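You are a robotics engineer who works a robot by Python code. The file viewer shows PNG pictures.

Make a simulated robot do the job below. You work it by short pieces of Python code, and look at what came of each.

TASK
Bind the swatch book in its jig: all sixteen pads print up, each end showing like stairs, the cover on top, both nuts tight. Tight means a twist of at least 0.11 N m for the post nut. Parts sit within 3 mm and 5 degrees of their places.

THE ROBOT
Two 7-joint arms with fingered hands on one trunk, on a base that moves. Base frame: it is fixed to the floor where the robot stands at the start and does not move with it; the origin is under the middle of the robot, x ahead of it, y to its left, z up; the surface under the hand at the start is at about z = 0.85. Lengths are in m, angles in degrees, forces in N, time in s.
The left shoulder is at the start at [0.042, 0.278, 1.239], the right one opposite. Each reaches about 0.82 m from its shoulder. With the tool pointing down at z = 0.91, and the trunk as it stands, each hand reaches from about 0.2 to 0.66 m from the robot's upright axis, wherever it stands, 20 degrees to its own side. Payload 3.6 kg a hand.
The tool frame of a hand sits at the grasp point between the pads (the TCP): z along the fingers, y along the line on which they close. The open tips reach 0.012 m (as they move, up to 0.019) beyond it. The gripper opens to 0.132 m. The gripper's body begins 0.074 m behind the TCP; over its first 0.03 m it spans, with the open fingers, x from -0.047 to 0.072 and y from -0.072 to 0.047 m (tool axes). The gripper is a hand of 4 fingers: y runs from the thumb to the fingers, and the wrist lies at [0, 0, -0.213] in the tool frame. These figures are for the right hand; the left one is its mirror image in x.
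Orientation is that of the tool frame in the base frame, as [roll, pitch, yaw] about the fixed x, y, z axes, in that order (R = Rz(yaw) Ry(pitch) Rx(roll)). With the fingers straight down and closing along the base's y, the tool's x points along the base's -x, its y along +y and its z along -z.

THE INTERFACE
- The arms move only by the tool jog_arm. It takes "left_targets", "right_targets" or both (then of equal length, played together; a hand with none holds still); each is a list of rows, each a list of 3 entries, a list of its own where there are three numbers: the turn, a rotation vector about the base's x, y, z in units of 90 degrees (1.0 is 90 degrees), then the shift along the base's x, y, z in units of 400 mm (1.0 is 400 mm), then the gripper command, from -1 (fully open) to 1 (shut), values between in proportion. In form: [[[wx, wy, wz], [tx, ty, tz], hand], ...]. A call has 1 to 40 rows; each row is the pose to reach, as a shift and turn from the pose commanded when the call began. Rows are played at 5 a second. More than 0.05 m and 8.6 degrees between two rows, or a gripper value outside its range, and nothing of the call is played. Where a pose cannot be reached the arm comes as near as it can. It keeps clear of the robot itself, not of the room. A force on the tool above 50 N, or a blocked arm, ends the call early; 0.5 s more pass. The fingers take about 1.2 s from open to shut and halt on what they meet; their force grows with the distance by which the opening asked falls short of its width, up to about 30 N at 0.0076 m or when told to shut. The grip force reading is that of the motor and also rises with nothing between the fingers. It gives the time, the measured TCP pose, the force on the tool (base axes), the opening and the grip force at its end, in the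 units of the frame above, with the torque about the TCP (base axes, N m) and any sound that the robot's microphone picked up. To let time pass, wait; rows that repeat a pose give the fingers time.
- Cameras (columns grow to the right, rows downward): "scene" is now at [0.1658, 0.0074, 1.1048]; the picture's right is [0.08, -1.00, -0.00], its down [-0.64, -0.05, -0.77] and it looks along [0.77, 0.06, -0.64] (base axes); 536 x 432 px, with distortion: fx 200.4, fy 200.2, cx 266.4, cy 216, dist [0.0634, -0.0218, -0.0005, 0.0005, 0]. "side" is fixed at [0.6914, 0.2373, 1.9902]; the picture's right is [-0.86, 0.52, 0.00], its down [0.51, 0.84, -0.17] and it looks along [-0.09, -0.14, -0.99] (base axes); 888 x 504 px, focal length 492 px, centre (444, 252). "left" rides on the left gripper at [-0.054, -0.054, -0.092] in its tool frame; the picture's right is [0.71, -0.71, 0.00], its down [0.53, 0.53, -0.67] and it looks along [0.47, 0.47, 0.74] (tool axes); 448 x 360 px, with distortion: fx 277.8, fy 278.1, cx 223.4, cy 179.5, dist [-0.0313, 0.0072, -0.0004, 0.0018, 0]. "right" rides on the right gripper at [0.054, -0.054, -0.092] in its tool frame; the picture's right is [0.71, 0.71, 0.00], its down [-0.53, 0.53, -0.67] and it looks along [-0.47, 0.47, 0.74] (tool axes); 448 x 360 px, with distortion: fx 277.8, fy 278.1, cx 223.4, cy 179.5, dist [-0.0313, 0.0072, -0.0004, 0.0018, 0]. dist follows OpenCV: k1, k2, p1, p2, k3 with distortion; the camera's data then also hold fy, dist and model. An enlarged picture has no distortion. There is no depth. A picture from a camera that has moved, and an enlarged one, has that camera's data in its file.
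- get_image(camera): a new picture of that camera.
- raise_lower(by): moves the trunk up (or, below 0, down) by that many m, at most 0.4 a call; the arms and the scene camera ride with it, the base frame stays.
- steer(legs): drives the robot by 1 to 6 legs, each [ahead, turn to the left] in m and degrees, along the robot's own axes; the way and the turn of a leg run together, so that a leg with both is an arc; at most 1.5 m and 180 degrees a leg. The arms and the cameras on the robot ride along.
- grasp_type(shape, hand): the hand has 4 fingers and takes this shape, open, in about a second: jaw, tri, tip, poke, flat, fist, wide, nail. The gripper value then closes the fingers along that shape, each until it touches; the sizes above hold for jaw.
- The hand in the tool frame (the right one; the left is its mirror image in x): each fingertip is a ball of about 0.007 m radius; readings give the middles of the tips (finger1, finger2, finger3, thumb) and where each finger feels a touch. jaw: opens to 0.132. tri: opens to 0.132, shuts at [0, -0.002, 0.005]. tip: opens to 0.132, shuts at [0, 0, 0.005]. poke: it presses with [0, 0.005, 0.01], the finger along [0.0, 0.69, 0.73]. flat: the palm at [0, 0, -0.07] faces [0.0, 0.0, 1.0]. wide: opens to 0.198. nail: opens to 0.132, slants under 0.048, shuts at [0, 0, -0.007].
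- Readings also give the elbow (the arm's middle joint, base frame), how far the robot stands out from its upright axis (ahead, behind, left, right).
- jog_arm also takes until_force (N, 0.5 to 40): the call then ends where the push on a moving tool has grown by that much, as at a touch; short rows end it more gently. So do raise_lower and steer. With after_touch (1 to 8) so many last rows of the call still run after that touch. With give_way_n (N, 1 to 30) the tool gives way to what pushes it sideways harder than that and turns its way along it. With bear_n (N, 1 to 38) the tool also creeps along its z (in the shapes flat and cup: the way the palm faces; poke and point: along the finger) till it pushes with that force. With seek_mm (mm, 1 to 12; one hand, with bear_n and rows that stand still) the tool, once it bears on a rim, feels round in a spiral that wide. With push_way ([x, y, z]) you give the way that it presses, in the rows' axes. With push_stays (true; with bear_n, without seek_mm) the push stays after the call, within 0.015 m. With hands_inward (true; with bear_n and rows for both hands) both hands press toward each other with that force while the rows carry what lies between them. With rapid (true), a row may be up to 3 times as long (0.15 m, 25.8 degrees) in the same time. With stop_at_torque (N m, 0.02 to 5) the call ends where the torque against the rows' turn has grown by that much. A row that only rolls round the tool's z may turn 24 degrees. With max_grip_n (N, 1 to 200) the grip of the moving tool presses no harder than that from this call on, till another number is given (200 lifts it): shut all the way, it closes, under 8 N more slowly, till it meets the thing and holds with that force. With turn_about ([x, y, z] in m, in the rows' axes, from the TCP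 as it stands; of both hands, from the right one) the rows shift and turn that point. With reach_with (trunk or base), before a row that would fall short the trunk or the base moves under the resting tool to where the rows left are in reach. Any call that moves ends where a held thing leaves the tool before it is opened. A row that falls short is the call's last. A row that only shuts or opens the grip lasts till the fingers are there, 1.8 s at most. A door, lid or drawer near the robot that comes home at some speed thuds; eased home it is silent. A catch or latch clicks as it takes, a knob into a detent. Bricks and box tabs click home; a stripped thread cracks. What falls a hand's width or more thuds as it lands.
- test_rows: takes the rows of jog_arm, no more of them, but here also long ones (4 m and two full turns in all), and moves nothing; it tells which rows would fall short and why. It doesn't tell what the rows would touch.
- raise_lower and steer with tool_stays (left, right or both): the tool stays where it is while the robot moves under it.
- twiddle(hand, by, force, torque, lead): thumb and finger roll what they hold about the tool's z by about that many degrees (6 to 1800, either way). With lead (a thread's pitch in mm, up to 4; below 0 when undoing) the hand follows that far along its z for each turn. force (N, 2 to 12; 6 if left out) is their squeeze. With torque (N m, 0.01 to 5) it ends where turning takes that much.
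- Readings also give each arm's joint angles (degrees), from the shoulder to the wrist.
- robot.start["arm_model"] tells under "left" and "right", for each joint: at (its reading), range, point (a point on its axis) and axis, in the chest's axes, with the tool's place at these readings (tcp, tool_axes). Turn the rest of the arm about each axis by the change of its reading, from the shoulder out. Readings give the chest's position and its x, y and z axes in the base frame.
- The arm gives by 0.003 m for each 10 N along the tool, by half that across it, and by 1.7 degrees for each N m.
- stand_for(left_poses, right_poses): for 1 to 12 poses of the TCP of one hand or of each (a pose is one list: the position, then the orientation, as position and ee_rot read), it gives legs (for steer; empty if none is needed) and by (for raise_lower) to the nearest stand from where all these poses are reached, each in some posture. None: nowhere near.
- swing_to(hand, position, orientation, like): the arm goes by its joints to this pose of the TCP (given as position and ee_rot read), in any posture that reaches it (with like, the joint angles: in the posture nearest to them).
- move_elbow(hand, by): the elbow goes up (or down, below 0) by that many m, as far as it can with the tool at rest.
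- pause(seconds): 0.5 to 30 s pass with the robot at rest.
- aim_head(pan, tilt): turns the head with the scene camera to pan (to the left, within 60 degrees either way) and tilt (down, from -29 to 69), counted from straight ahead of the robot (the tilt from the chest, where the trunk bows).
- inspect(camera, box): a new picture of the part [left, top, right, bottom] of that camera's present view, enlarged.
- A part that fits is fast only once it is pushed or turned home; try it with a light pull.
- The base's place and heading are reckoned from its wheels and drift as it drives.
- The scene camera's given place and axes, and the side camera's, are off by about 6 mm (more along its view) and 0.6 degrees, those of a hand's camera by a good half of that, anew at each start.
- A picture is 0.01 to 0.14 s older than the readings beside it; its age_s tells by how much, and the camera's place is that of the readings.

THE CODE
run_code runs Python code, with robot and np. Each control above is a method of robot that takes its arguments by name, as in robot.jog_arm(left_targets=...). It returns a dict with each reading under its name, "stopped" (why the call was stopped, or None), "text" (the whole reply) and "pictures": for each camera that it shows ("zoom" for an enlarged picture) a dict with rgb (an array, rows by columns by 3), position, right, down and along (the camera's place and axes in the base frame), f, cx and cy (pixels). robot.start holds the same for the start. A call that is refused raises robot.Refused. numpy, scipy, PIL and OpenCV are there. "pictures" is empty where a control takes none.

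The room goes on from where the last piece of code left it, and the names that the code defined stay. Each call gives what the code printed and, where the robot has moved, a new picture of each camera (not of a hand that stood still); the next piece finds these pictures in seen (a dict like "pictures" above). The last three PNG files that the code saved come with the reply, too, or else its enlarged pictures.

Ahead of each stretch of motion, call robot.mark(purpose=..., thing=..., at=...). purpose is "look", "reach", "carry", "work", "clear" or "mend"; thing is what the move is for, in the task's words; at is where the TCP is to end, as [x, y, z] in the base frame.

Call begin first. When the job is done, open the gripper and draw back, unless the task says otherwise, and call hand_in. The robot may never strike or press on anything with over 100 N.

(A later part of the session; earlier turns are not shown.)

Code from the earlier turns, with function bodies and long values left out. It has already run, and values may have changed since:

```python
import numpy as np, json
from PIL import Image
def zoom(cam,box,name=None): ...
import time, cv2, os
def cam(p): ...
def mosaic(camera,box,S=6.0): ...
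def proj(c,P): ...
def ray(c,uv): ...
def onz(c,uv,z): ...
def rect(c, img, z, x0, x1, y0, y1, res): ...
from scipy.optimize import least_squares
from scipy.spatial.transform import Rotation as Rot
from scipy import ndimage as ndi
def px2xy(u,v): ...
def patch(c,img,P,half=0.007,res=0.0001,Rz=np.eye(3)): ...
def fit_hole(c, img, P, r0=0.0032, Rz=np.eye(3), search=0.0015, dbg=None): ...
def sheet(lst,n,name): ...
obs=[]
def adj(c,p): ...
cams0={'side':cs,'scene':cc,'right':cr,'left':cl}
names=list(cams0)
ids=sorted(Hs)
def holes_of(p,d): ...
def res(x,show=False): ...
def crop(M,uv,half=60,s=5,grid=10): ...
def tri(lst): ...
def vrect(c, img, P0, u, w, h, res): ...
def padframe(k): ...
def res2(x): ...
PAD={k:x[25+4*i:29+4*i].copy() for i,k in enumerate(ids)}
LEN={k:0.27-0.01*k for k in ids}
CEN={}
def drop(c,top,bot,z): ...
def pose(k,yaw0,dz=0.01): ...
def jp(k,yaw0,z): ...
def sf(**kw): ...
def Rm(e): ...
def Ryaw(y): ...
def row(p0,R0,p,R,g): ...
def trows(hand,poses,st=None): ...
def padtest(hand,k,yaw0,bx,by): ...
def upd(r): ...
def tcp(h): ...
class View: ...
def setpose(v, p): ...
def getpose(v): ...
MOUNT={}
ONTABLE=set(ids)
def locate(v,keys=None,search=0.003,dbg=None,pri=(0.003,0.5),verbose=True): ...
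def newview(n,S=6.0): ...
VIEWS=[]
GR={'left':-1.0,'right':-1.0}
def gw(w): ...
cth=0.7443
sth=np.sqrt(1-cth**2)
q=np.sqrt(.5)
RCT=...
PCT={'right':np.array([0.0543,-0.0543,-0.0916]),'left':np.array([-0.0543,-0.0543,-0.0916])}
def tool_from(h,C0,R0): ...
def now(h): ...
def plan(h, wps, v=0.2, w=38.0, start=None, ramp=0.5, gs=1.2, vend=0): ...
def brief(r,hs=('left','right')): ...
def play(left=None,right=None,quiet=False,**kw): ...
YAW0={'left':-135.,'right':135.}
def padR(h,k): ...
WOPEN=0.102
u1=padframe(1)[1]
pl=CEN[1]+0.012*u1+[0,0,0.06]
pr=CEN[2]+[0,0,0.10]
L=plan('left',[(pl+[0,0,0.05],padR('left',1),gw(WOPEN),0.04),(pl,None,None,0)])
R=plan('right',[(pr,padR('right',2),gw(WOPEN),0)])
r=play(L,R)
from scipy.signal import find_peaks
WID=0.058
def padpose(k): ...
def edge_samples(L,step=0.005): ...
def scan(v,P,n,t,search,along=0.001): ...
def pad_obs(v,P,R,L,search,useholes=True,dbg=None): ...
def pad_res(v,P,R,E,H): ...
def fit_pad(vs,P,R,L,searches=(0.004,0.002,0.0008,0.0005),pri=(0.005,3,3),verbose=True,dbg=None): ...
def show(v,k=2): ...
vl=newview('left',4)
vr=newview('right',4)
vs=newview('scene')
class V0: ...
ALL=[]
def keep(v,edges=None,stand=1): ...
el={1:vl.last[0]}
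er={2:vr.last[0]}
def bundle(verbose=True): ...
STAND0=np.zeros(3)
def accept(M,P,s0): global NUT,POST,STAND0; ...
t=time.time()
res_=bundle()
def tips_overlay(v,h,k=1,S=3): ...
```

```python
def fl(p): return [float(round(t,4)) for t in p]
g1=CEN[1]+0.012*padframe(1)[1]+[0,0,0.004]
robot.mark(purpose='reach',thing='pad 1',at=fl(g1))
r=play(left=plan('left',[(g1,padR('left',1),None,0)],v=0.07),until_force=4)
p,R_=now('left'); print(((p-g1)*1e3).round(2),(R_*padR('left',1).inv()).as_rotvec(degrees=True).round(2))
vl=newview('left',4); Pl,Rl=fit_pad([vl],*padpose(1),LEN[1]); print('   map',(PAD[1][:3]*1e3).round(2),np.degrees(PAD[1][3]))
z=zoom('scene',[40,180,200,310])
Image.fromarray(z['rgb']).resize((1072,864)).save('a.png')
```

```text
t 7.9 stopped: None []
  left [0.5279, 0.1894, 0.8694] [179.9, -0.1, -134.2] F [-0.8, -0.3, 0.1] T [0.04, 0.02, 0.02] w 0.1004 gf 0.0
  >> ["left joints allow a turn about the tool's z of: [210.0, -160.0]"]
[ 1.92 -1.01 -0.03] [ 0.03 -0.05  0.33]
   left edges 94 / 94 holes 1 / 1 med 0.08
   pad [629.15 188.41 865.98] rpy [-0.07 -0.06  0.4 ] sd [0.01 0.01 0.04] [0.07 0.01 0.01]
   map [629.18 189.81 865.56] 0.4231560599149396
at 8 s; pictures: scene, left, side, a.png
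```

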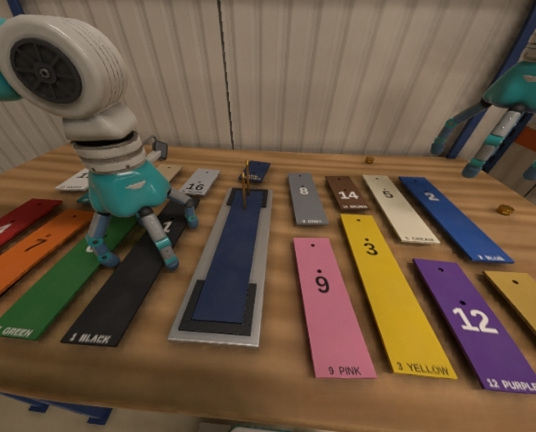

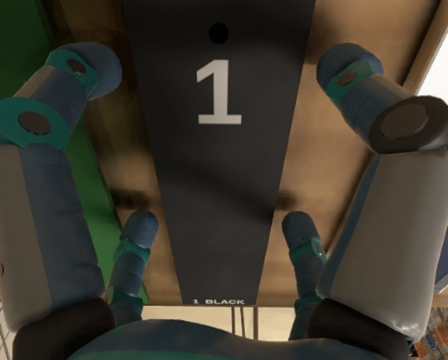

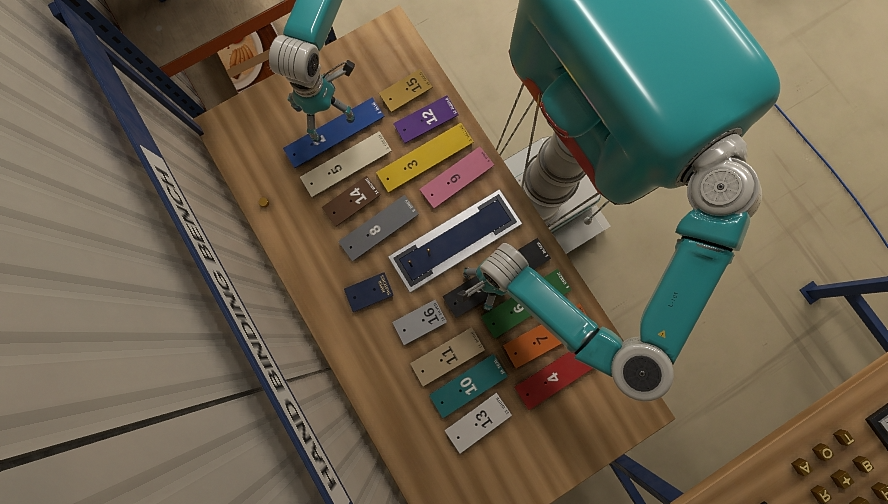

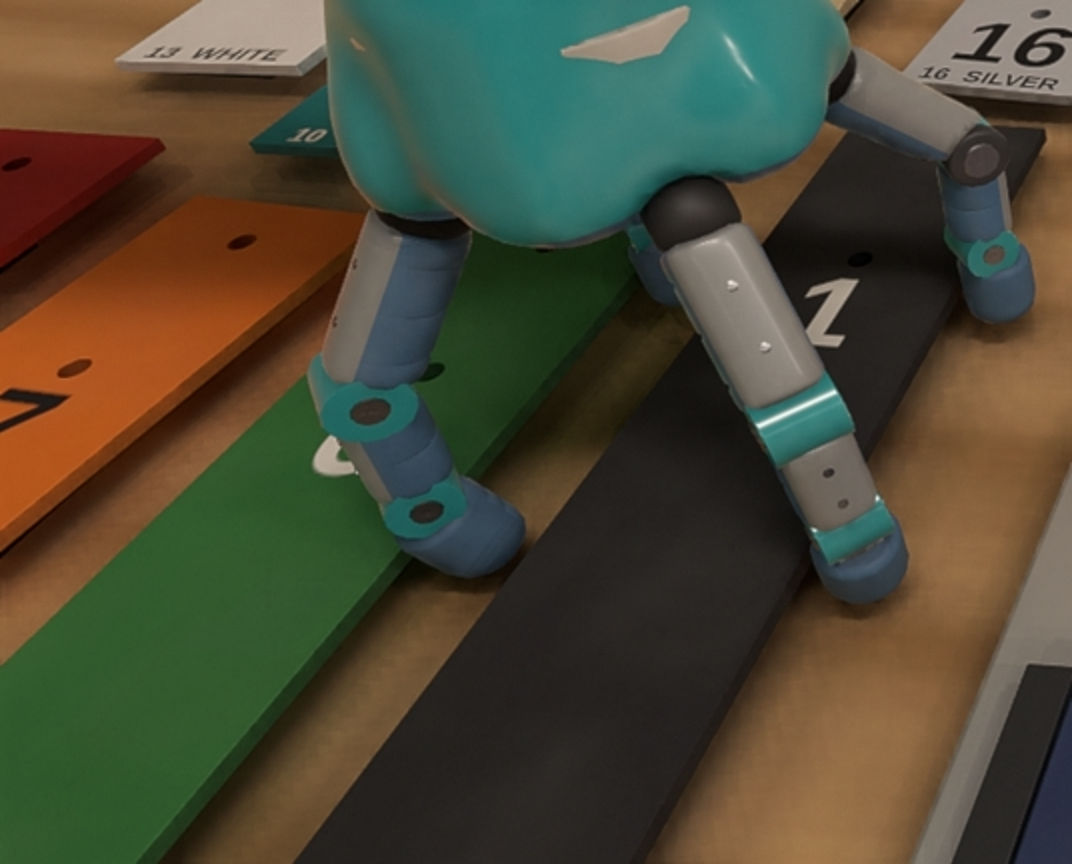

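```python
Z=[[0.,0.,0.],[0.,0.,0.]]
r=play(left=[Z+[1.0]],max_grip_n=8); print(r['text'])
vl=newview('left',4); Pl2,Rl2=fit_pad([vl],Pl,Rl,LEN[1])
z=zoom('scene',[40,180,200,310])
Image.fromarray(z['rgb']).resize((1072,864)).save('a.png')
```

```text
t 9.5 stopped: None [('left_touch', [[-0.0421, -0.0027, 0.0062], [0.0026, 0.0438, 0.0063], [0.0445, 0.0029, 0.0058], [-0.0036, -0.0446, 0.0065]])]
  left [0.5269, 0.1896, 0.8713] [179.9, -0.1, -134.2] F [-0.1, -0.3, 1.2] T [-0.01, 0.02, -0.01] w 0.0812 gf 7.5
  >> ["left joints allow a turn about the tool's z of: [210.0, -160.0]"]
clock: 9.5
left_position: [0.5269, 0.1896, 0.8713]
left_ee_rot: [179.9, -0.1, -134.2]
left_force: [-0.1, -0.3, 1.2]
left_mean force: [-0.31, -0.04, -0.01]
left_wrist_torque: [-0.01, 0.02, -0.01]
left_grip_width: 0.0812
left_gripper_force: 7.5
left_shape: jaw
left_fingertips: [[-0.0466, 0.0003, 0.0051], [-0.0002, 0.0475, 0.0046], [0.0468, 0.0003, 0.0048], [-0.0004, -0.0479, 0.0042]]
left_touch: [[-0.0421, -0.0027, 0.0062], [0.0026, 0.0438, 0.0063], [0.0445, 0.0029, 0.0058], [-0.0036, -0.0446, 0.0065]]
left_joint angles: [59.1, 49.3, -75.1, 113.0, -111.3, 80.7, 31.6]
left_elbow: [0.431, 0.4558, 1.1397]
right_position: [0.662, -0.316, 0.9664]
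right_ee_rot: [-180.0, -0.2, 135.3]
right_force: [-0.1, 0.2, -0.1]
right_mean force: [0.16, -0.02, -0.07]
right_wrist_torque: [0.05, -0.06, 0.01]
right_grip_width: 0.0976
right_gripper_force: 0.1
right_shape: jaw
right_fingertips: [[0.0587, 0.0, 0.0047], [-0.0004, 0.058, 0.0043], [-0.0575, -0.0003, 0.0054], [0.0005, -0.057, 0.005]]
right_joint angles: [60.8, 56.2, -55.2, 87.1, 79.5, -91.8, -4.9]
right_elbow: [0.4266, -0.4829, 1.1792]
left joints allow a turn about the tool's z of: [210.0, -160.0]
trunk travel left (down, up): [-0.5, 0.176]
robot x, y, heading: [0.1522, 0.0016, -0.1]
stands out: [0.568, 0.257, 0.518, 0.554]
chest position: [0.1536, -0.0003, 1.2227]
chest axes: [[0.9999, 0.0017, -0.0108], [-0.0017, 1.0, 0.0], [0.0108, 0.0, 0.9999]]
head pan, tilt: [4.7, 39.8]
   left edges 85 / 86 holes 1 / 1 med 0.07
   pad [629.26 187.28 865.4 ] rpy [-0.01  0.14  0.28] sd [0.02 0.02 0.05] [0.09 0.01 0.01]
at 10 s; pictures: scene, left, side, a.png
```

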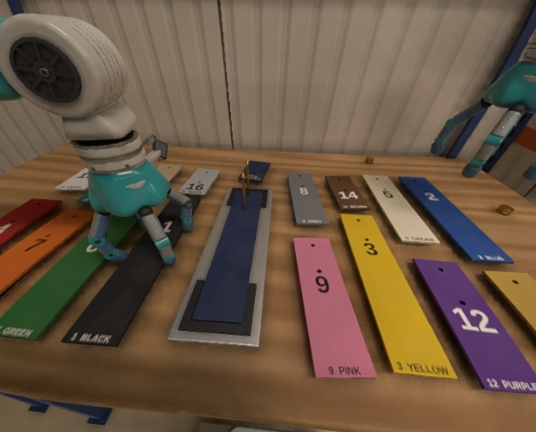

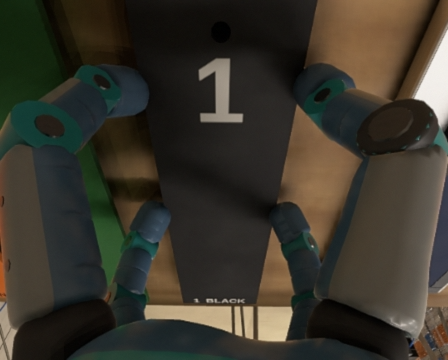

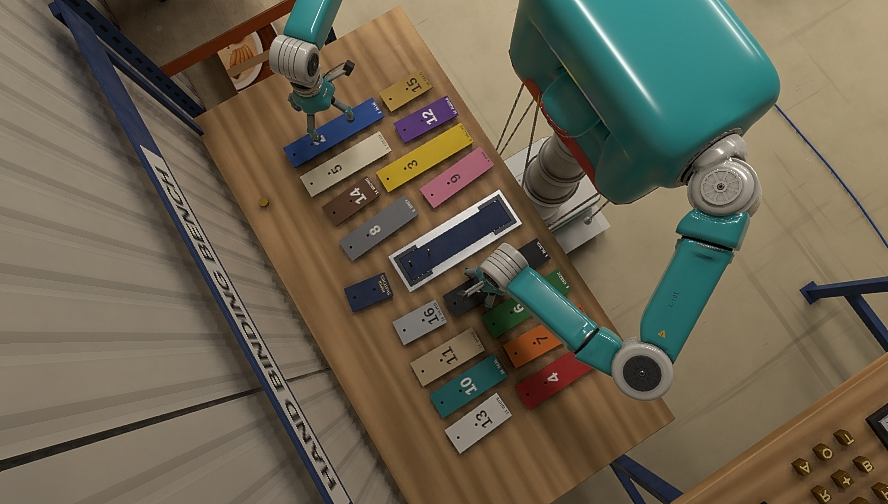

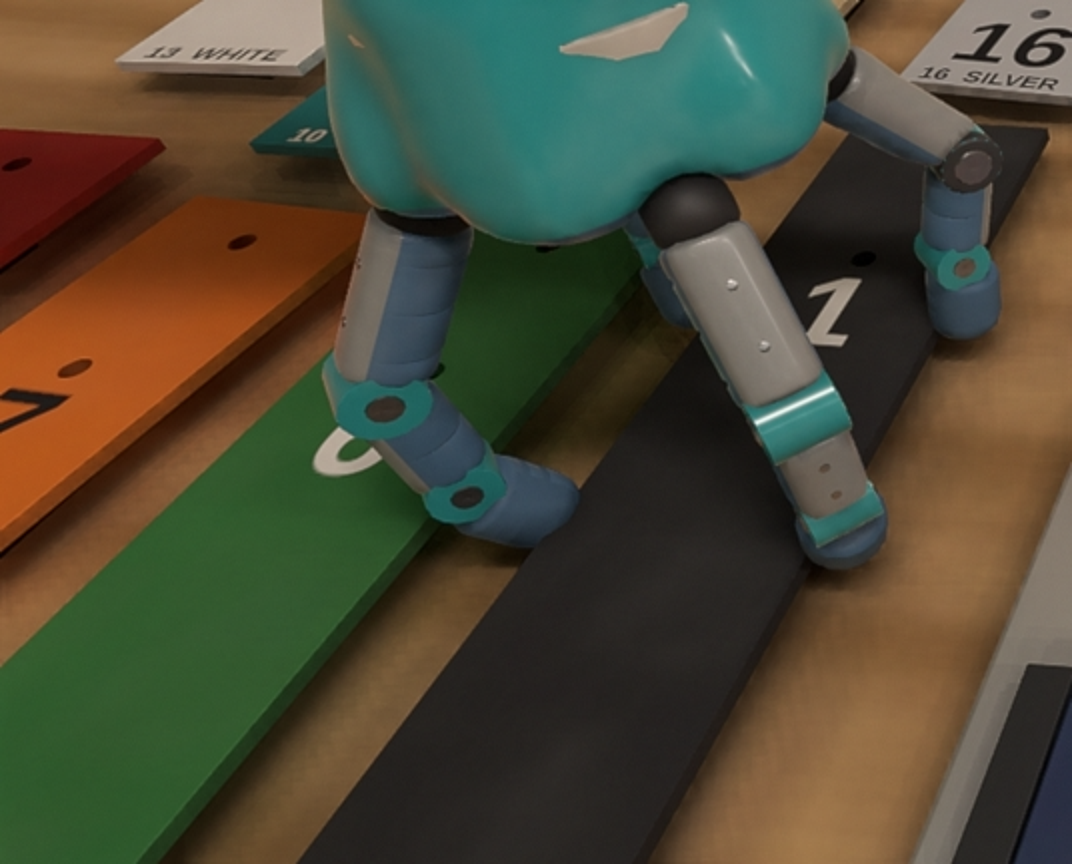

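```python
TH=0.0037
def jigframe():
    u=POST['far']-POST['near']; yaw=np.arctan2(u[1],u[0]); mid=(POST['far']+POST['near'])/2
    Rj=Rot.from_euler('z',yaw).as_matrix(); return mid+0.024*Rj[:,0],Rj
def inhand(h,v,P,R):
    p,Rt=tool_from(h,v.C0,v.R0); return Rt.inv().apply(P-p),Rt.inv()*Rot.from_matrix(R)
def tool_for(ih,P,R):
    Rt=Rot.from_matrix(R)*ih[1].inv(); return P-Rt.apply(ih[0]),Rt
def scene_view(n=10):
    v=newview('scene'); keys=sorted(ONTABLE,key=lambda k:np.linalg.norm(PAD[k][:2]-[0.6,0.06]))[:n]
    if keys: locate(v,keys,search=0.002,pri=(0.0005,0.05))
    return v
ih=inhand('left',vl,Pl2,Rl2); print('in hand',(ih[0]*1e3).round(2))
ONTABLE.discard(1)
vs=scene_view(); Ps,Rs=fit_pad([vs],*padpose(1),LEN[1],searches=(0.002,0.001,0.0005))
cur=tool_for(ih,Ps,Rs); print(cur[0],cur[1].as_euler('xyz',degrees=True))
PJ,RJ=jigframe(); print(PJ,np.degrees(np.arctan2(RJ[1,0],RJ[0,0])))
tp,tR=tool_for(ih,PJ+[0,0,TH+0.006],RJ); print(tp,tR.as_euler('xyz',degrees=True))
zc=0.972
rows=plan('left',[(cur[0]+[0,0,0.012],None,None,0.004,0.05),(np.r_[cur[0][:2],zc],None,None,0.045),(np.r_[tp[:2],zc],tR,None,0.012),(tp,None,None,0,0.06)],v=0.15,start=cur)
robot.mark(purpose='carry',thing='pad 1',at=fl(tp))
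r=play(left=rows+[rows[-1]])
def measure(h,k,guess,ih0,extra=True):
    vh=newview(h,4); p,Rt=tool_from(h,vh.C0,vh.R0)
    Ph,Rh=fit_pad([vh],p+Rt.apply(ih0[0]),(Rt*ih0[1]).as_matrix(),LEN[k]); ih=inhand(h,vh,Ph,Rh)
    print('   in hand',(ih[0]*1e3).round(2),'change',((ih[0]-ih0[0])*1e3).round(2),(ih[1]*ih0[1].inv()).as_rotvec(degrees=True).round(2))
    vs=scene_view(); Ps,Rs=fit_pad([vs],Ph,Rh,LEN[k],searches=(0.003,0.0015,0.0008,0.0005),pri=(0.003,0.15,0.3))
    sheet([show(vs)],1,'a.png')
    for nm,P_,R_ in(('hand',Ph,Rh),('scene',Ps,Rs)):
        print('  ',nm,'far hole - post',((P_-POST['far'])*1e3).round(2),'near',((P_-0.048*R_[:,0]-POST['near'])*1e3).round(2))
    return dict(ih=ih,Ph=Ph,Rh=Rh,P=Ps,R=Rs,vh=vh,vs=vs)
m=measure('left',1,None,ih)
```

```text
in hand [-69.83 -72.2    4.35]
scene holes 18 / 18 med px 0.08 shift [-0.01 -0.09 -0.09] turn [-0.01 -0.01  0.01] sd [0.12 0.09 0.04]
   scene edges 103 / 104 holes 1 / 1 med 0.1
   pad [629.32 188.99 865.65] rpy [-0.01  0.06  0.43] sd [0.13 0.07 0.1 ] [0.11 0.09 0.07]
[0.52888087 0.1891984  0.87006286] [ 1.79986239e+02 -3.82949339e-02 -1.34159817e+02]
[0.67003286 0.06494518 0.94466349] 0.3072907335810708
[0.56958637 0.06536921 0.95866975] [-1.79977728e+02  1.17014471e-02 -1.34283660e+02]
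t 12.3 stopped: None [('left_touch', [[-0.0421, -0.0034, 0.0129], [0.004, 0.044, 0.013], [0.0454, 0.0046, 0.0134], [-0.004, -0.0475, 0.0123]])]
  left [0.5686, 0.0658, 0.9594] [-179.6, -0.1, -134.2] F [-0.3, 0.1, -0.9] T [0.02, 0.01, 0.03] w 0.0738 gf 8.1
  >> ["left joints allow a turn about the tool's z of: [210.0, -140.0]"]
   left edges 73 / 76 holes 0 / 0 med 0.07
   pad [654.18  61.66 950.88] rpy [ 7.87 -0.18 -0.38] sd [0.26 0.1  0.2 ] [0.71 0.03 0.01]
   in hand [-56.35 -62.76   8.19] change [13.48  9.45  3.84] [-5.78 -5.83  0.74]
scene holes 17 / 17 med px 0.09 shift [-0.   -0.14 -0.03] turn [-0.   -0.    0.01] sd [0.11 0.1  0.04]
   scene edges 78 / 80 holes 0 / 0 med 0.13
   pad [657.5   60.89 949.67] rpy [ 7.92 -1.81 -1.36] sd [0.18 0.07 0.1 ] [0.14 0.06 0.03]
   hand far hole - post [-15.8   -3.29   6.19] near [-15.91  -2.71   6.09]
   scene far hole - post [-12.48  -4.05   4.98] near [-12.56  -2.66   3.52]
at 12 s; pictures: scene, left, side, a.png
```

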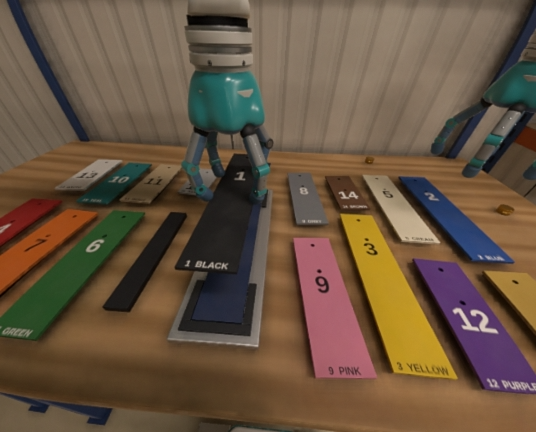

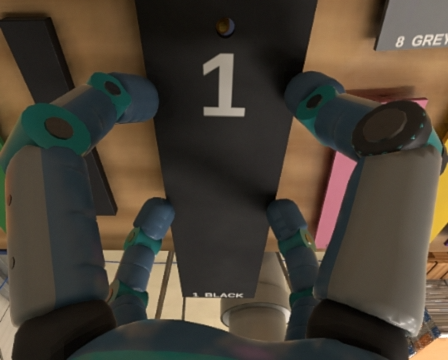

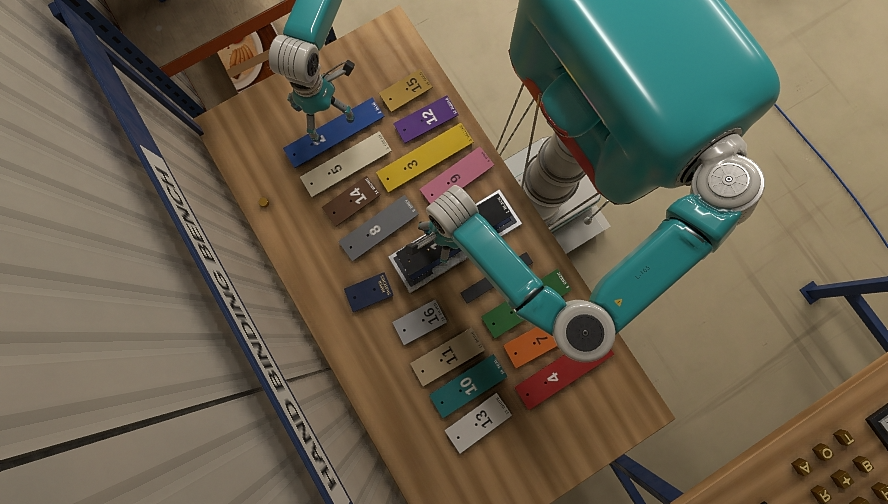

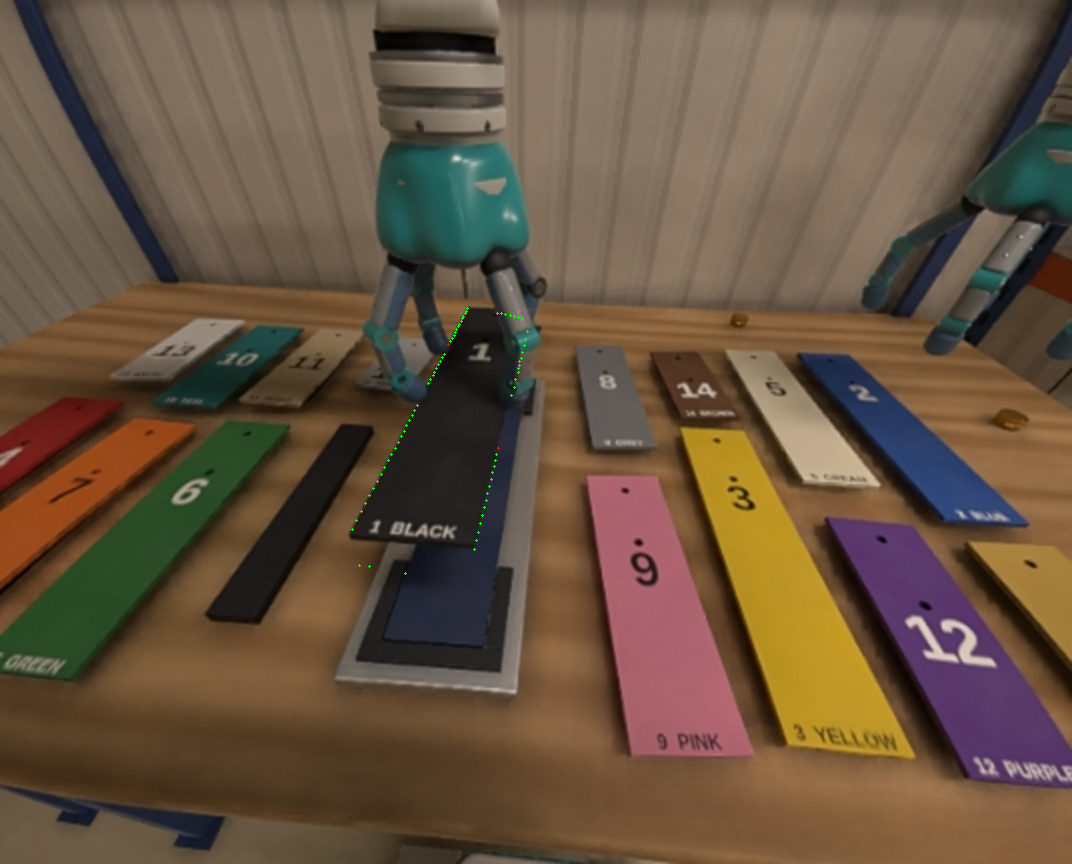

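```python
print(r['text'])
ihg=(ih[0]+[0,0,0.006],ih[1])
m=measure('left',1,None,ihg)
z=zoom('scene',[170,130,290,225]); z2=zoom('left',[90,0,350,210])
sheet([cv2.resize(z['rgb'],(896,720)),cv2.resize(z2['rgb'],(896,720))],2,'b.png')
```

```text
clock: 12.3
left_position: [0.5686, 0.0658, 0.9594]
left_ee_rot: [-179.6, -0.1, -134.2]
left_force: [-0.3, 0.1, -0.9]
left_wrist_torque: [0.02, 0.01, 0.03]
left_grip_width: 0.0738
left_gripper_force: 8.1
left_shape: jaw
left_fingertips: [[-0.0422, 0.0, 0.0054], [-0.0003, 0.0427, 0.0052], [0.0437, -0.0002, 0.0064], [0.0002, -0.0442, 0.0053]]
left_touch: [[-0.0421, -0.0034, 0.0129], [0.004, 0.044, 0.013], [0.0454, 0.0046, 0.0134], [-0.004, -0.0475, 0.0123]]
left_joint angles: [74.4, 31.0, -70.7, 98.7, -101.3, 89.7, 36.4]
left_elbow: [0.4911, 0.3467, 1.1829]
right_position: [0.6623, -0.3161, 0.9664]
right_ee_rot: [-180.0, -0.2, 135.3]
right_force: [0.1, 0.5, 0.5]
right_wrist_torque: [-0.01, -0.02, 0.01]
right_grip_width: 0.0976
right_gripper_force: 0.0
right_shape: jaw
right_fingertips: [[0.0587, 0.0, 0.0047], [-0.0004, 0.058, 0.0043], [-0.0575, -0.0003, 0.0054], [0.0005, -0.057, 0.005]]
right_joint angles: [60.8, 56.2, -55.2, 87.1, 79.5, -91.8, -4.9]
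right_elbow: [0.4266, -0.4829, 1.1792]
left joints allow a turn about the tool's z of: [210.0, -140.0]
trunk travel left (down, up): [-0.5, 0.176]
robot x, y, heading: [0.1522, 0.0016, -0.1]
stands out: [0.568, 0.259, 0.4, 0.554]
chest position: [0.1539, -0.0004, 1.2227]
chest axes: [[0.9999, 0.0017, -0.0111], [-0.0017, 1.0, 0.0001], [0.0111, -0.0001, 0.9999]]
head pan, tilt: [4.7, 39.8]
   left edges 82 / 82 holes 1 / 1 med 0.11
   pad [670.24  62.69 949.71] rpy [-0.27 -0.15 -0.38] sd [0.02 0.02 0.05] [0.09 0.01 0.01]
   in hand [-68.3  -73.53   9.43] change [ 1.53 -1.33 -0.92] [-0.13  0.03  0.74]
scene holes 17 / 17 med px 0.08 shift [-0.   -0.14 -0.03] turn [-0.   -0.    0.01] sd [0.11 0.1  0.04]
   scene edges 100 / 100 holes 1 / 1 med 0.1
   pad [669.16  62.99 949.42] rpy [ 0.12  0.17 -0.21] sd [0.15 0.05 0.08] [0.14 0.04 0.02]
   hand far hole - post [ 0.26 -2.25  5.02] near [ 0.15 -1.67  4.95]
   scene far hole - post [-0.82 -1.95  4.73] near [-0.93 -1.52  4.92]
at 12 s; pictures: a.png, b.png
```

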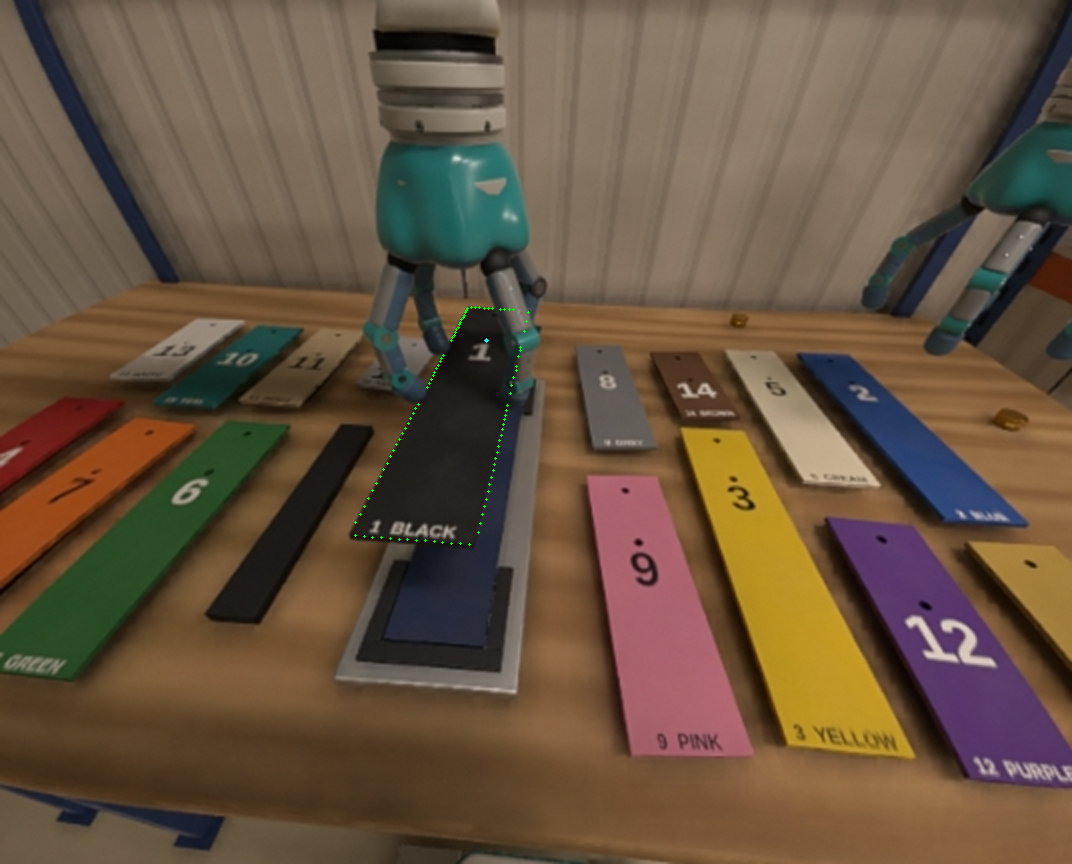

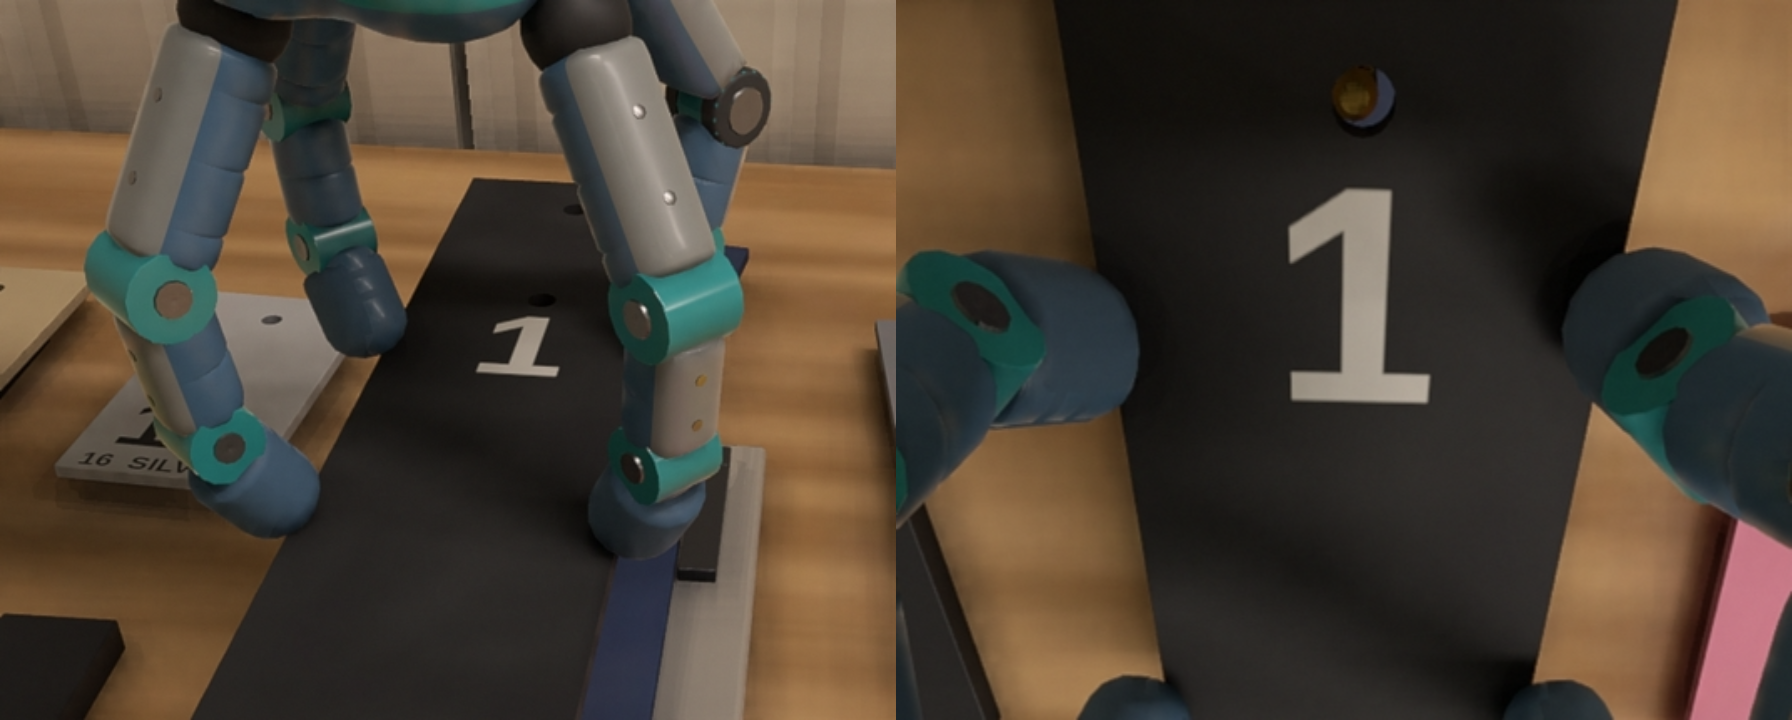

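```python
def corr(h,m,dz=0.0,tilt=0.0):
    # relative step of the tool that brings the measured pad over the posts
    P,R=m['P'],m['R']; e=Rot.from_matrix(R).as_euler('xyz'); yj=np.arctan2(RJ[1,0],RJ[0,0])
    Rn=Rot.from_euler('xyz',[e[0]*(1-tilt),e[1]*(1-tilt),yj]).as_matrix()
    mid=P-0.024*R[:,0]; midn=np.r_[((POST['far']+POST['near'])/2)[:2],mid[2]+dz]
    a=tool_for(m['ih'],P,R); b=tool_for(m['ih'],midn+0.024*Rn[:,0],Rn)
    return b[0]-a[0],(b[1]*a[1].inv()).as_rotvec(degrees=True),b[0]
def rw(h,d,w=(0,0,0),g=None): return [list(map(float,np.array(w)/90)),list(map(float,np.array(d)/0.4)),float(GR[h] if g is None else g)]
d,w,tp=corr('left',m); print(d*1e3,w)
robot.mark(purpose='carry',thing='pad 1',at=fl(tp))
r=play(left=[rw('left',d,w)]*2)
m=measure('left',1,None,m['ih'])
z2=zoom('left',[180,0,270,72]); Image.fromarray(z2['rgb']).save('a.png')
```

```text
[0.86090338 1.0507578  0.        ] [-6.98854688e-18  8.73568360e-15  5.13727642e-01]
t 13.2 stopped: None [('left_touch', [[-0.042, -0.004, 0.0133], [0.0044, 0.044, 0.0132], [0.0452, 0.004, 0.0131], [-0.0047, -0.0469, 0.0118]])]
  left [0.5698, 0.0671, 0.9595] [-179.5, 0.0, -133.7] F [-0.4, -0.3, -0.2] T [-0.01, 0.02, 0.0] w 0.0738 gf 8.0
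  >> ["left joints allow a turn about the tool's z of: [210.0, -140.0]"]
   left edges 82 / 83 holes 0 / 0 med 0.07
   pad [669.89  64.24 949.55] rpy [-0.32 -0.2   0.03] sd [0.17 0.02 0.06] [0.1  0.03 0.01]
   in hand [-68.15 -73.36   9.4 ] change [ 0.14  0.18 -0.03] [ 0.08  0.04 -0.  ]
scene holes 17 / 17 med px 0.08 shift [-0.05 -0.03 -0.02] turn [-0.   -0.    0.01] sd [0.11 0.1  0.04]
   scene edges 101 / 103 holes 0 / 1 med 0.09
   pad [667.28  64.27 951.18] rpy [-0.25 -0.09  0.14] sd [0.13 0.05 0.08] [0.11 0.03 0.02]
   hand far hole - post [-0.08 -0.7   4.86] near [-0.2  -0.47  4.74]
   scene far hole - post [-2.7  -0.68  6.49] near [-2.81 -0.54  6.46]
at 13 s; pictures: scene, side, a.png
```

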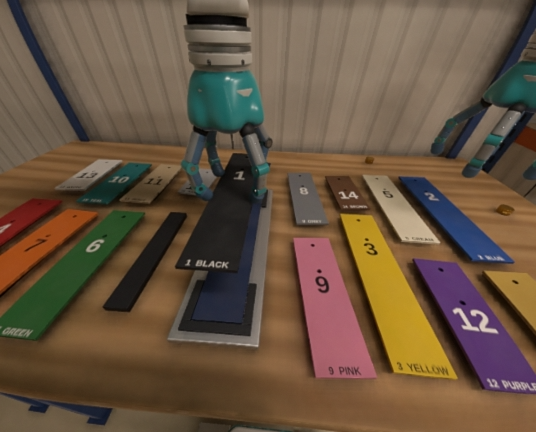

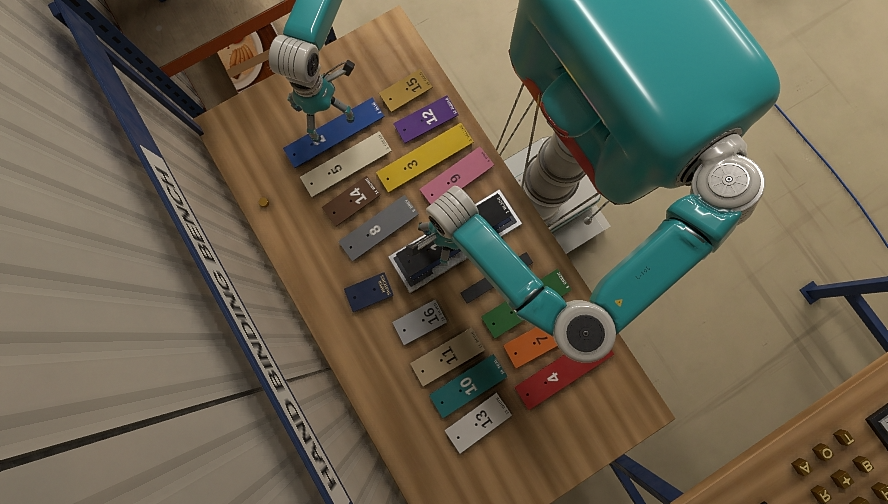

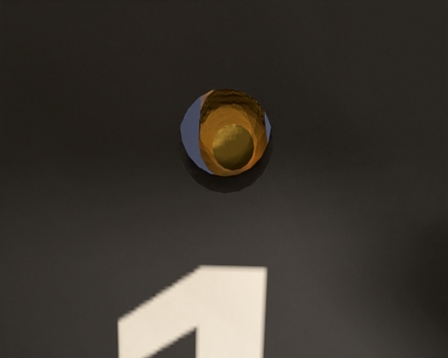

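```python
m=measure('left',1,None,m['ih'])
vs=m['vs']; vh=m['vh']
def overlay(v,P,R,L,c,half=0.012,res=0.00005,posts=True):
    c=P+R@np.array(c); t=v.tile(c+np.array([[a,b,0] for a in(-half,half) for b in(-half,half)])); cc_=v.c(t)
    uv=proj(cc_,c); s=560/(2*half*t['f']/np.linalg.norm(c-v.C)); A=np.array([[s,0,280-s*uv[0]],[0,s,280-s*uv[1]]])
    im=cv2.warpAffine(t['rgb'],A,(560,560),flags=cv2.INTER_CUBIC); im=(255*(im/255.)**0.6).astype(np.uint8)
    def pl(W,col): 
        q=proj(cc_,W)*s+A[:,2]; cv2.polylines(im,[(q*16).astype(np.int32)],True,col,1,cv2.LINE_AA,4)
    th=np.linspace(0,2*np.pi,40); ci=np.stack([np.cos(th),np.sin(th),0*th],1)
    pl(P+np.array([[.016,WID/2,0],[.016,-WID/2,0],[.016-L,-WID/2,0],[.016-L,WID/2,0]])@R.T,(0,255,0))
    for x in(0,-0.048): pl(P+([x,0,0]+0.00325*ci)@R.T,(0,255,0))
    if posts:
        for k in('far','near'): pl(POST[k]+0.0015*ci,(255,0,255))
    return im
sheet([overlay(vs,m['P'],m['R'],LEN[1],c) for c in([-0.244,0.025,0],[-0.244,-0.025,0],[-0.048,0,0],[0.01,0.015,0])]+[overlay(vh,m['Ph'],m['Rh'],LEN[1],c) for c in([-0.048,0,0],[-0.244,0.025,0])],3,'b.png')
```

```text
left edges 81 / 81 holes 0 / 0 med 0.06
   pad [669.88  64.24 949.56] rpy [-0.32 -0.21  0.03] sd [0.17 0.02 0.06] [0.1  0.03 0.01]
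   in hand [-68.14 -73.34   9.39] change [ 0.01  0.01 -0.01] [ 0. -0.  0.]
scene holes 17 / 17 med px 0.08 shift [-0.05 -0.04 -0.02] turn [-0.   -0.    0.01] sd [0.11 0.1  0.04]
   scene edges 103 / 103 holes 0 / 1 med 0.1
   pad [667.29  64.26 951.18] rpy [-0.25 -0.1   0.14] sd [0.13 0.05 0.08] [0.11 0.03 0.02]
   hand far hole - post [-0.1  -0.7   4.87] near [-0.21 -0.47  4.75]
   scene far hole - post [-2.69 -0.69  6.49] near [-2.8  -0.55  6.46]
at 13 s; pictures: a.png, b.png
```

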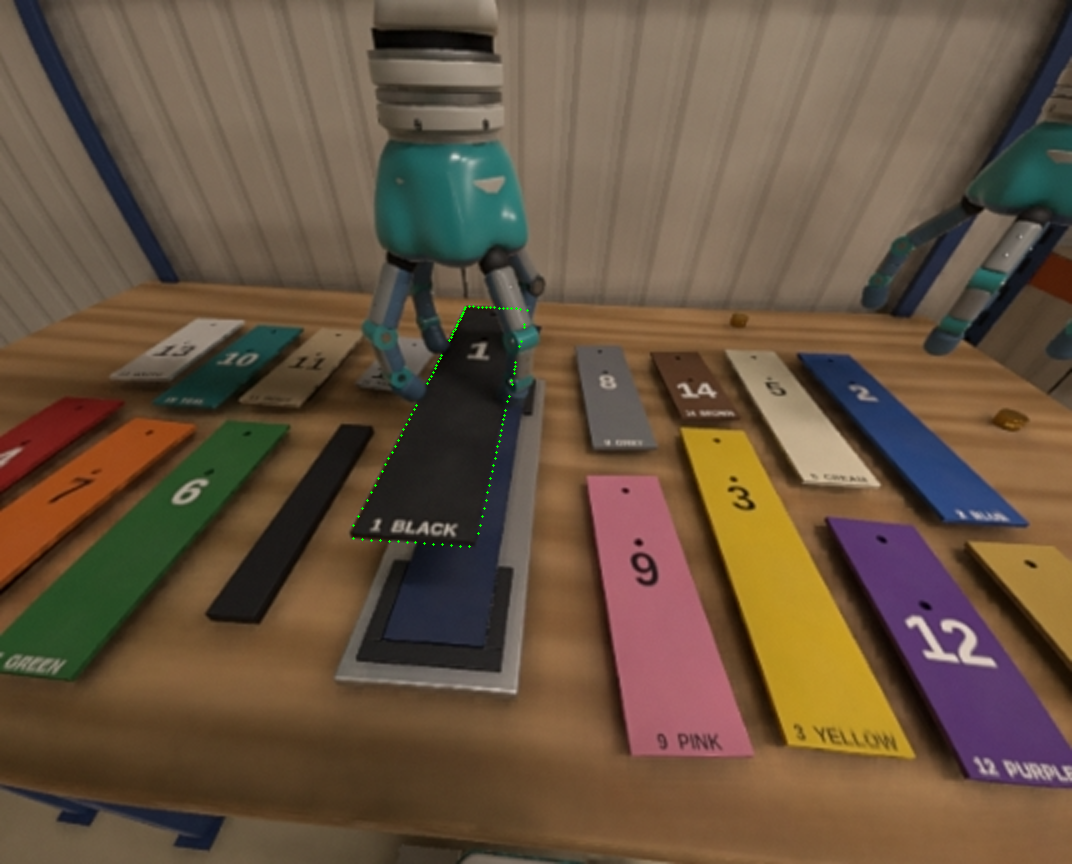

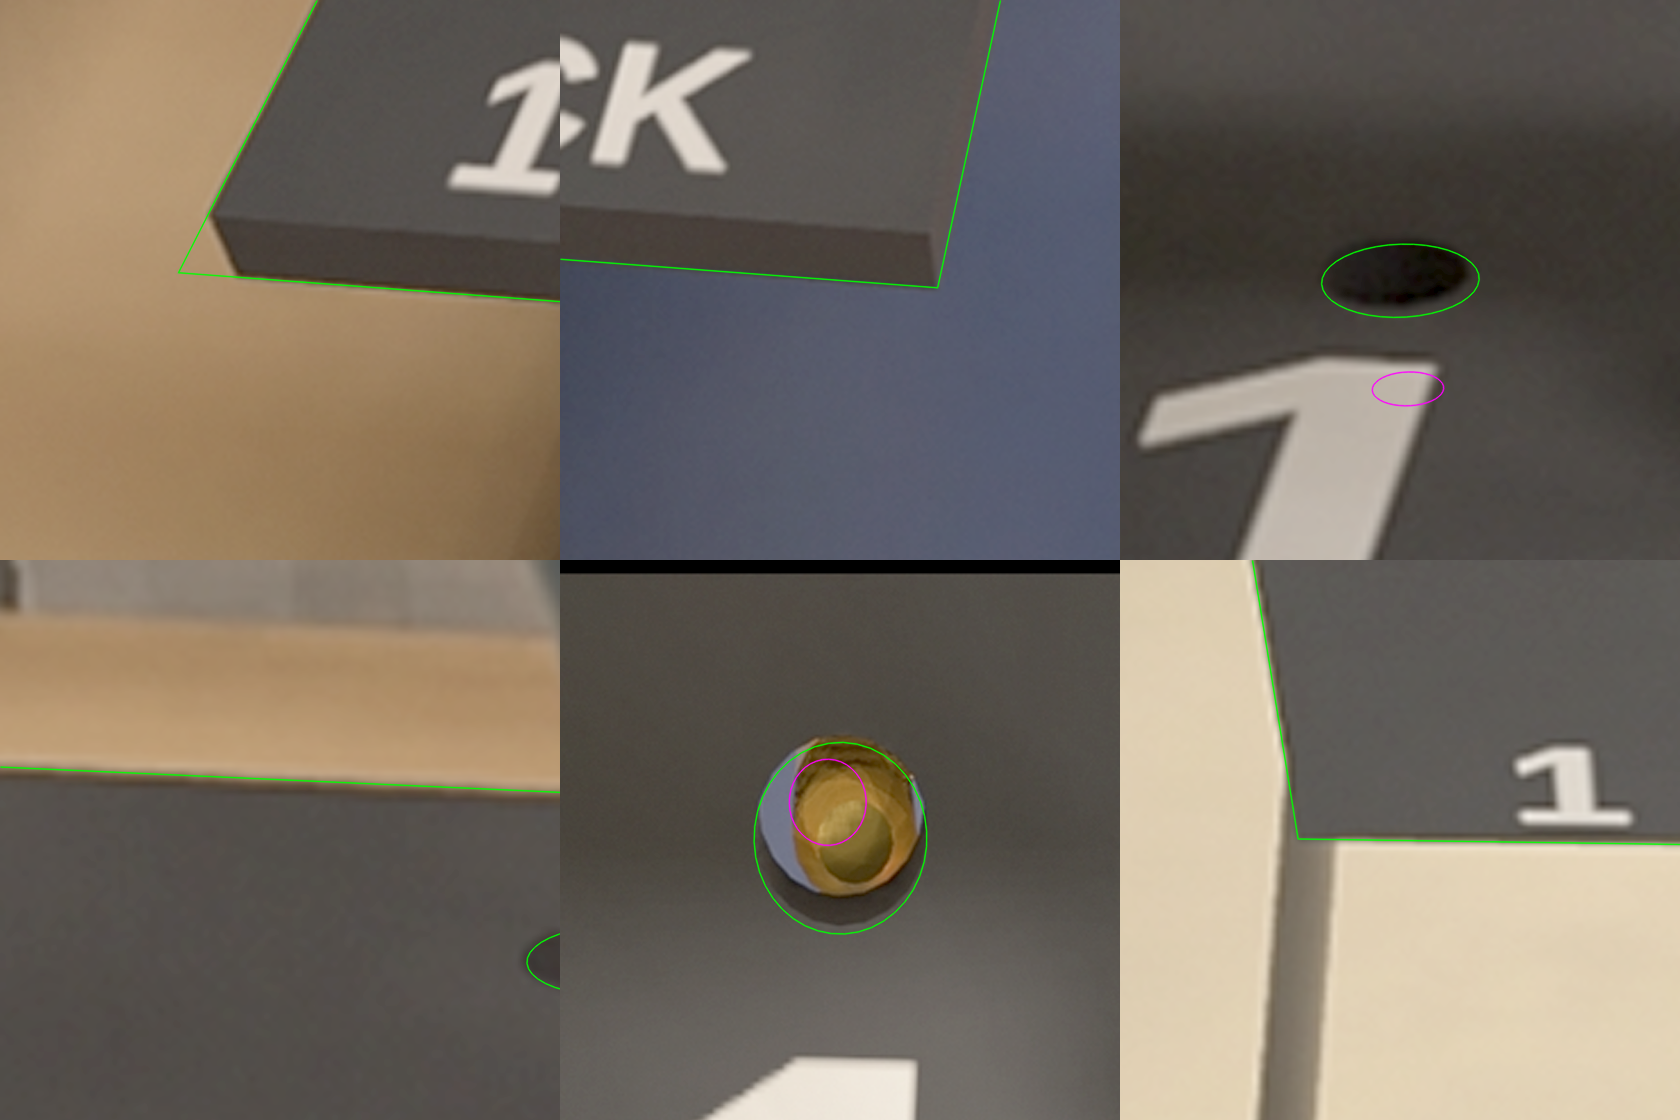

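```python
def scan(v,P,n,t,search,along=0.001):
    a=np.arange(-search-0.0008,search+0.0008,0.00005); b=np.linspace(-along,along,9)
    W=P+a[:,None,None]*n+b[None,:,None]*t
    cs_=W[[0,0,-1,-1],[0,-1,0,-1]]
    if not v.inview(cs_,1).all(): return None
    tl=v.tile(cs_); uv=proj(v.c(tl),W).astype(np.float32)
    pr=cv2.remap(tl['rgb'],uv[...,0],uv[...,1],cv2.INTER_LINEAR).astype(np.float32).mean(1)
    e=uv[len(a)//2,-1]-uv[len(a)//2,0]; e/=np.linalg.norm(e); dd=uv[-1,4]-uv[0,4]
    mpp=abs(a[-1]-a[0])/abs(dd[0]*e[1]-dd[1]*e[0])
    g=np.linalg.norm(ndi.gaussian_filter1d(pr,max(1.0,0.7*mpp/0.00005),axis=0,order=1),axis=1)*mpp/0.00005
    pk=[i for i in find_peaks(g,height=1.2,prominence=0.8)[0] if abs(a[i])<=search]
    o=[]
    for i in pk:
        d=0.5*(g[i-1]-g[i+1])/(g[i-1]-2*g[i]+g[i+1]); o.append((a[i]+d*0.00005,g[i]))
    return o,tl['f'],mpp
THK={k:0.0037 for k in ids}; THK[17]=0.0044
CURTH=[0.0037]
def pad_obs(v,P,R,L,search,useholes=True,dbg=None):
    E=[]; H=[]; th=CURTH[0]
    for m,n in edge_samples(L):
        nw=R@n; t=np.cross(R[:,2],nw); dv=v.C-(P+R@m)
        vis=dv@nw>0
        sep=th*(dv@nw)/(dv@R[:,2])      # how far the lower edge shows beyond the upper one
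        for mm,kind in ([(m-[0,0,th],'b')]+([(m,'t')] if search<0.45*sep else []) if vis else [(m,'s')]):
            Pw=P+R@mm; s=scan(v,Pw,nw,t,search)
            if not s or not s[0]: continue
            o,f,mpp=s; gm=max(g for a,g in o)
            if kind=='b' and search>0.001: a=max(q[0] for q in o if q[1]>0.5*gm)
            else: a=min([q for q in o if q[1]>0.4*gm],key=lambda q:abs(q[0])/search-0.7*q[1]/gm)[0]
            w=1.0 if (kind=='s' or sep/mpp>4) else 0.25
            E.append((mm,np.cross([0,0,1.],n),v.norm(Pw+a*nw)[0],f,w))
    if useholes:
        for m in(np.zeros(3),np.array([-0.048,0,0])):
            o=v.hole(P+R@m,R,min(0.003,max(search,0.001)),dbg)
            if o and abs(o['r']-0.00325)<0.00018 and o['e']<0.00006: H.append((m,o['n'],o['f']))
    return E,H
for th in(0.0034,0.0036,0.0038,0.004):
    CURTH[0]=th
    Ps,Rs=fit_pad([vs],m['Ph'],m['Rh'],LEN[1],searches=(0.002,0.001,0.0005,0.0005),pri=(0.003,0.5,0.5))
    E=[e for e in vs.last[0]+vs.lastbad if e[0][0]<-0.243]; rr=pad_res(vs,Ps,Rs,E,[]); zb=np.array([e[0][2]<0 for e in E])
    print(th,'tail top/bottom res',np.median(rr[~zb]).round(2),np.median(rr[zb]).round(2))
```

```text
scene edges 102 / 117 holes 2 / 2 med 0.09
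   pad [671.03  65.25 949.59] rpy [-0.26 -0.13  0.13] sd [0.12 0.04 0.06] [0.11 0.03 0.01]
0.0034 tail top/bottom res 0.23 -2.02
   scene edges 108 / 115 holes 2 / 2 med 0.1
   pad [670.94  65.24 949.64] rpy [-0.4  -0.14  0.12] sd [0.12 0.04 0.06] [0.11 0.03 0.01]
0.0036 tail top/bottom res 0.67 -0.84
   scene edges 115 / 115 holes 2 / 2 med 0.13
   pad [671.17  65.28 949.53] rpy [-0.27 -0.17  0.1 ] sd [0.1  0.04 0.06] [0.1  0.02 0.01]
0.0038 tail top/bottom res 0.37 -0.4
   scene edges 117 / 117 holes 2 / 2 med 0.1
   pad [671.38  65.32 949.43] rpy [-0.2  -0.2   0.09] sd [0.08 0.04 0.05] [0.08 0.02 0.01]
0.004 tail top/bottom res 0.09 -0.09
at 13 s; pictures: none, as the robot has not moved
```

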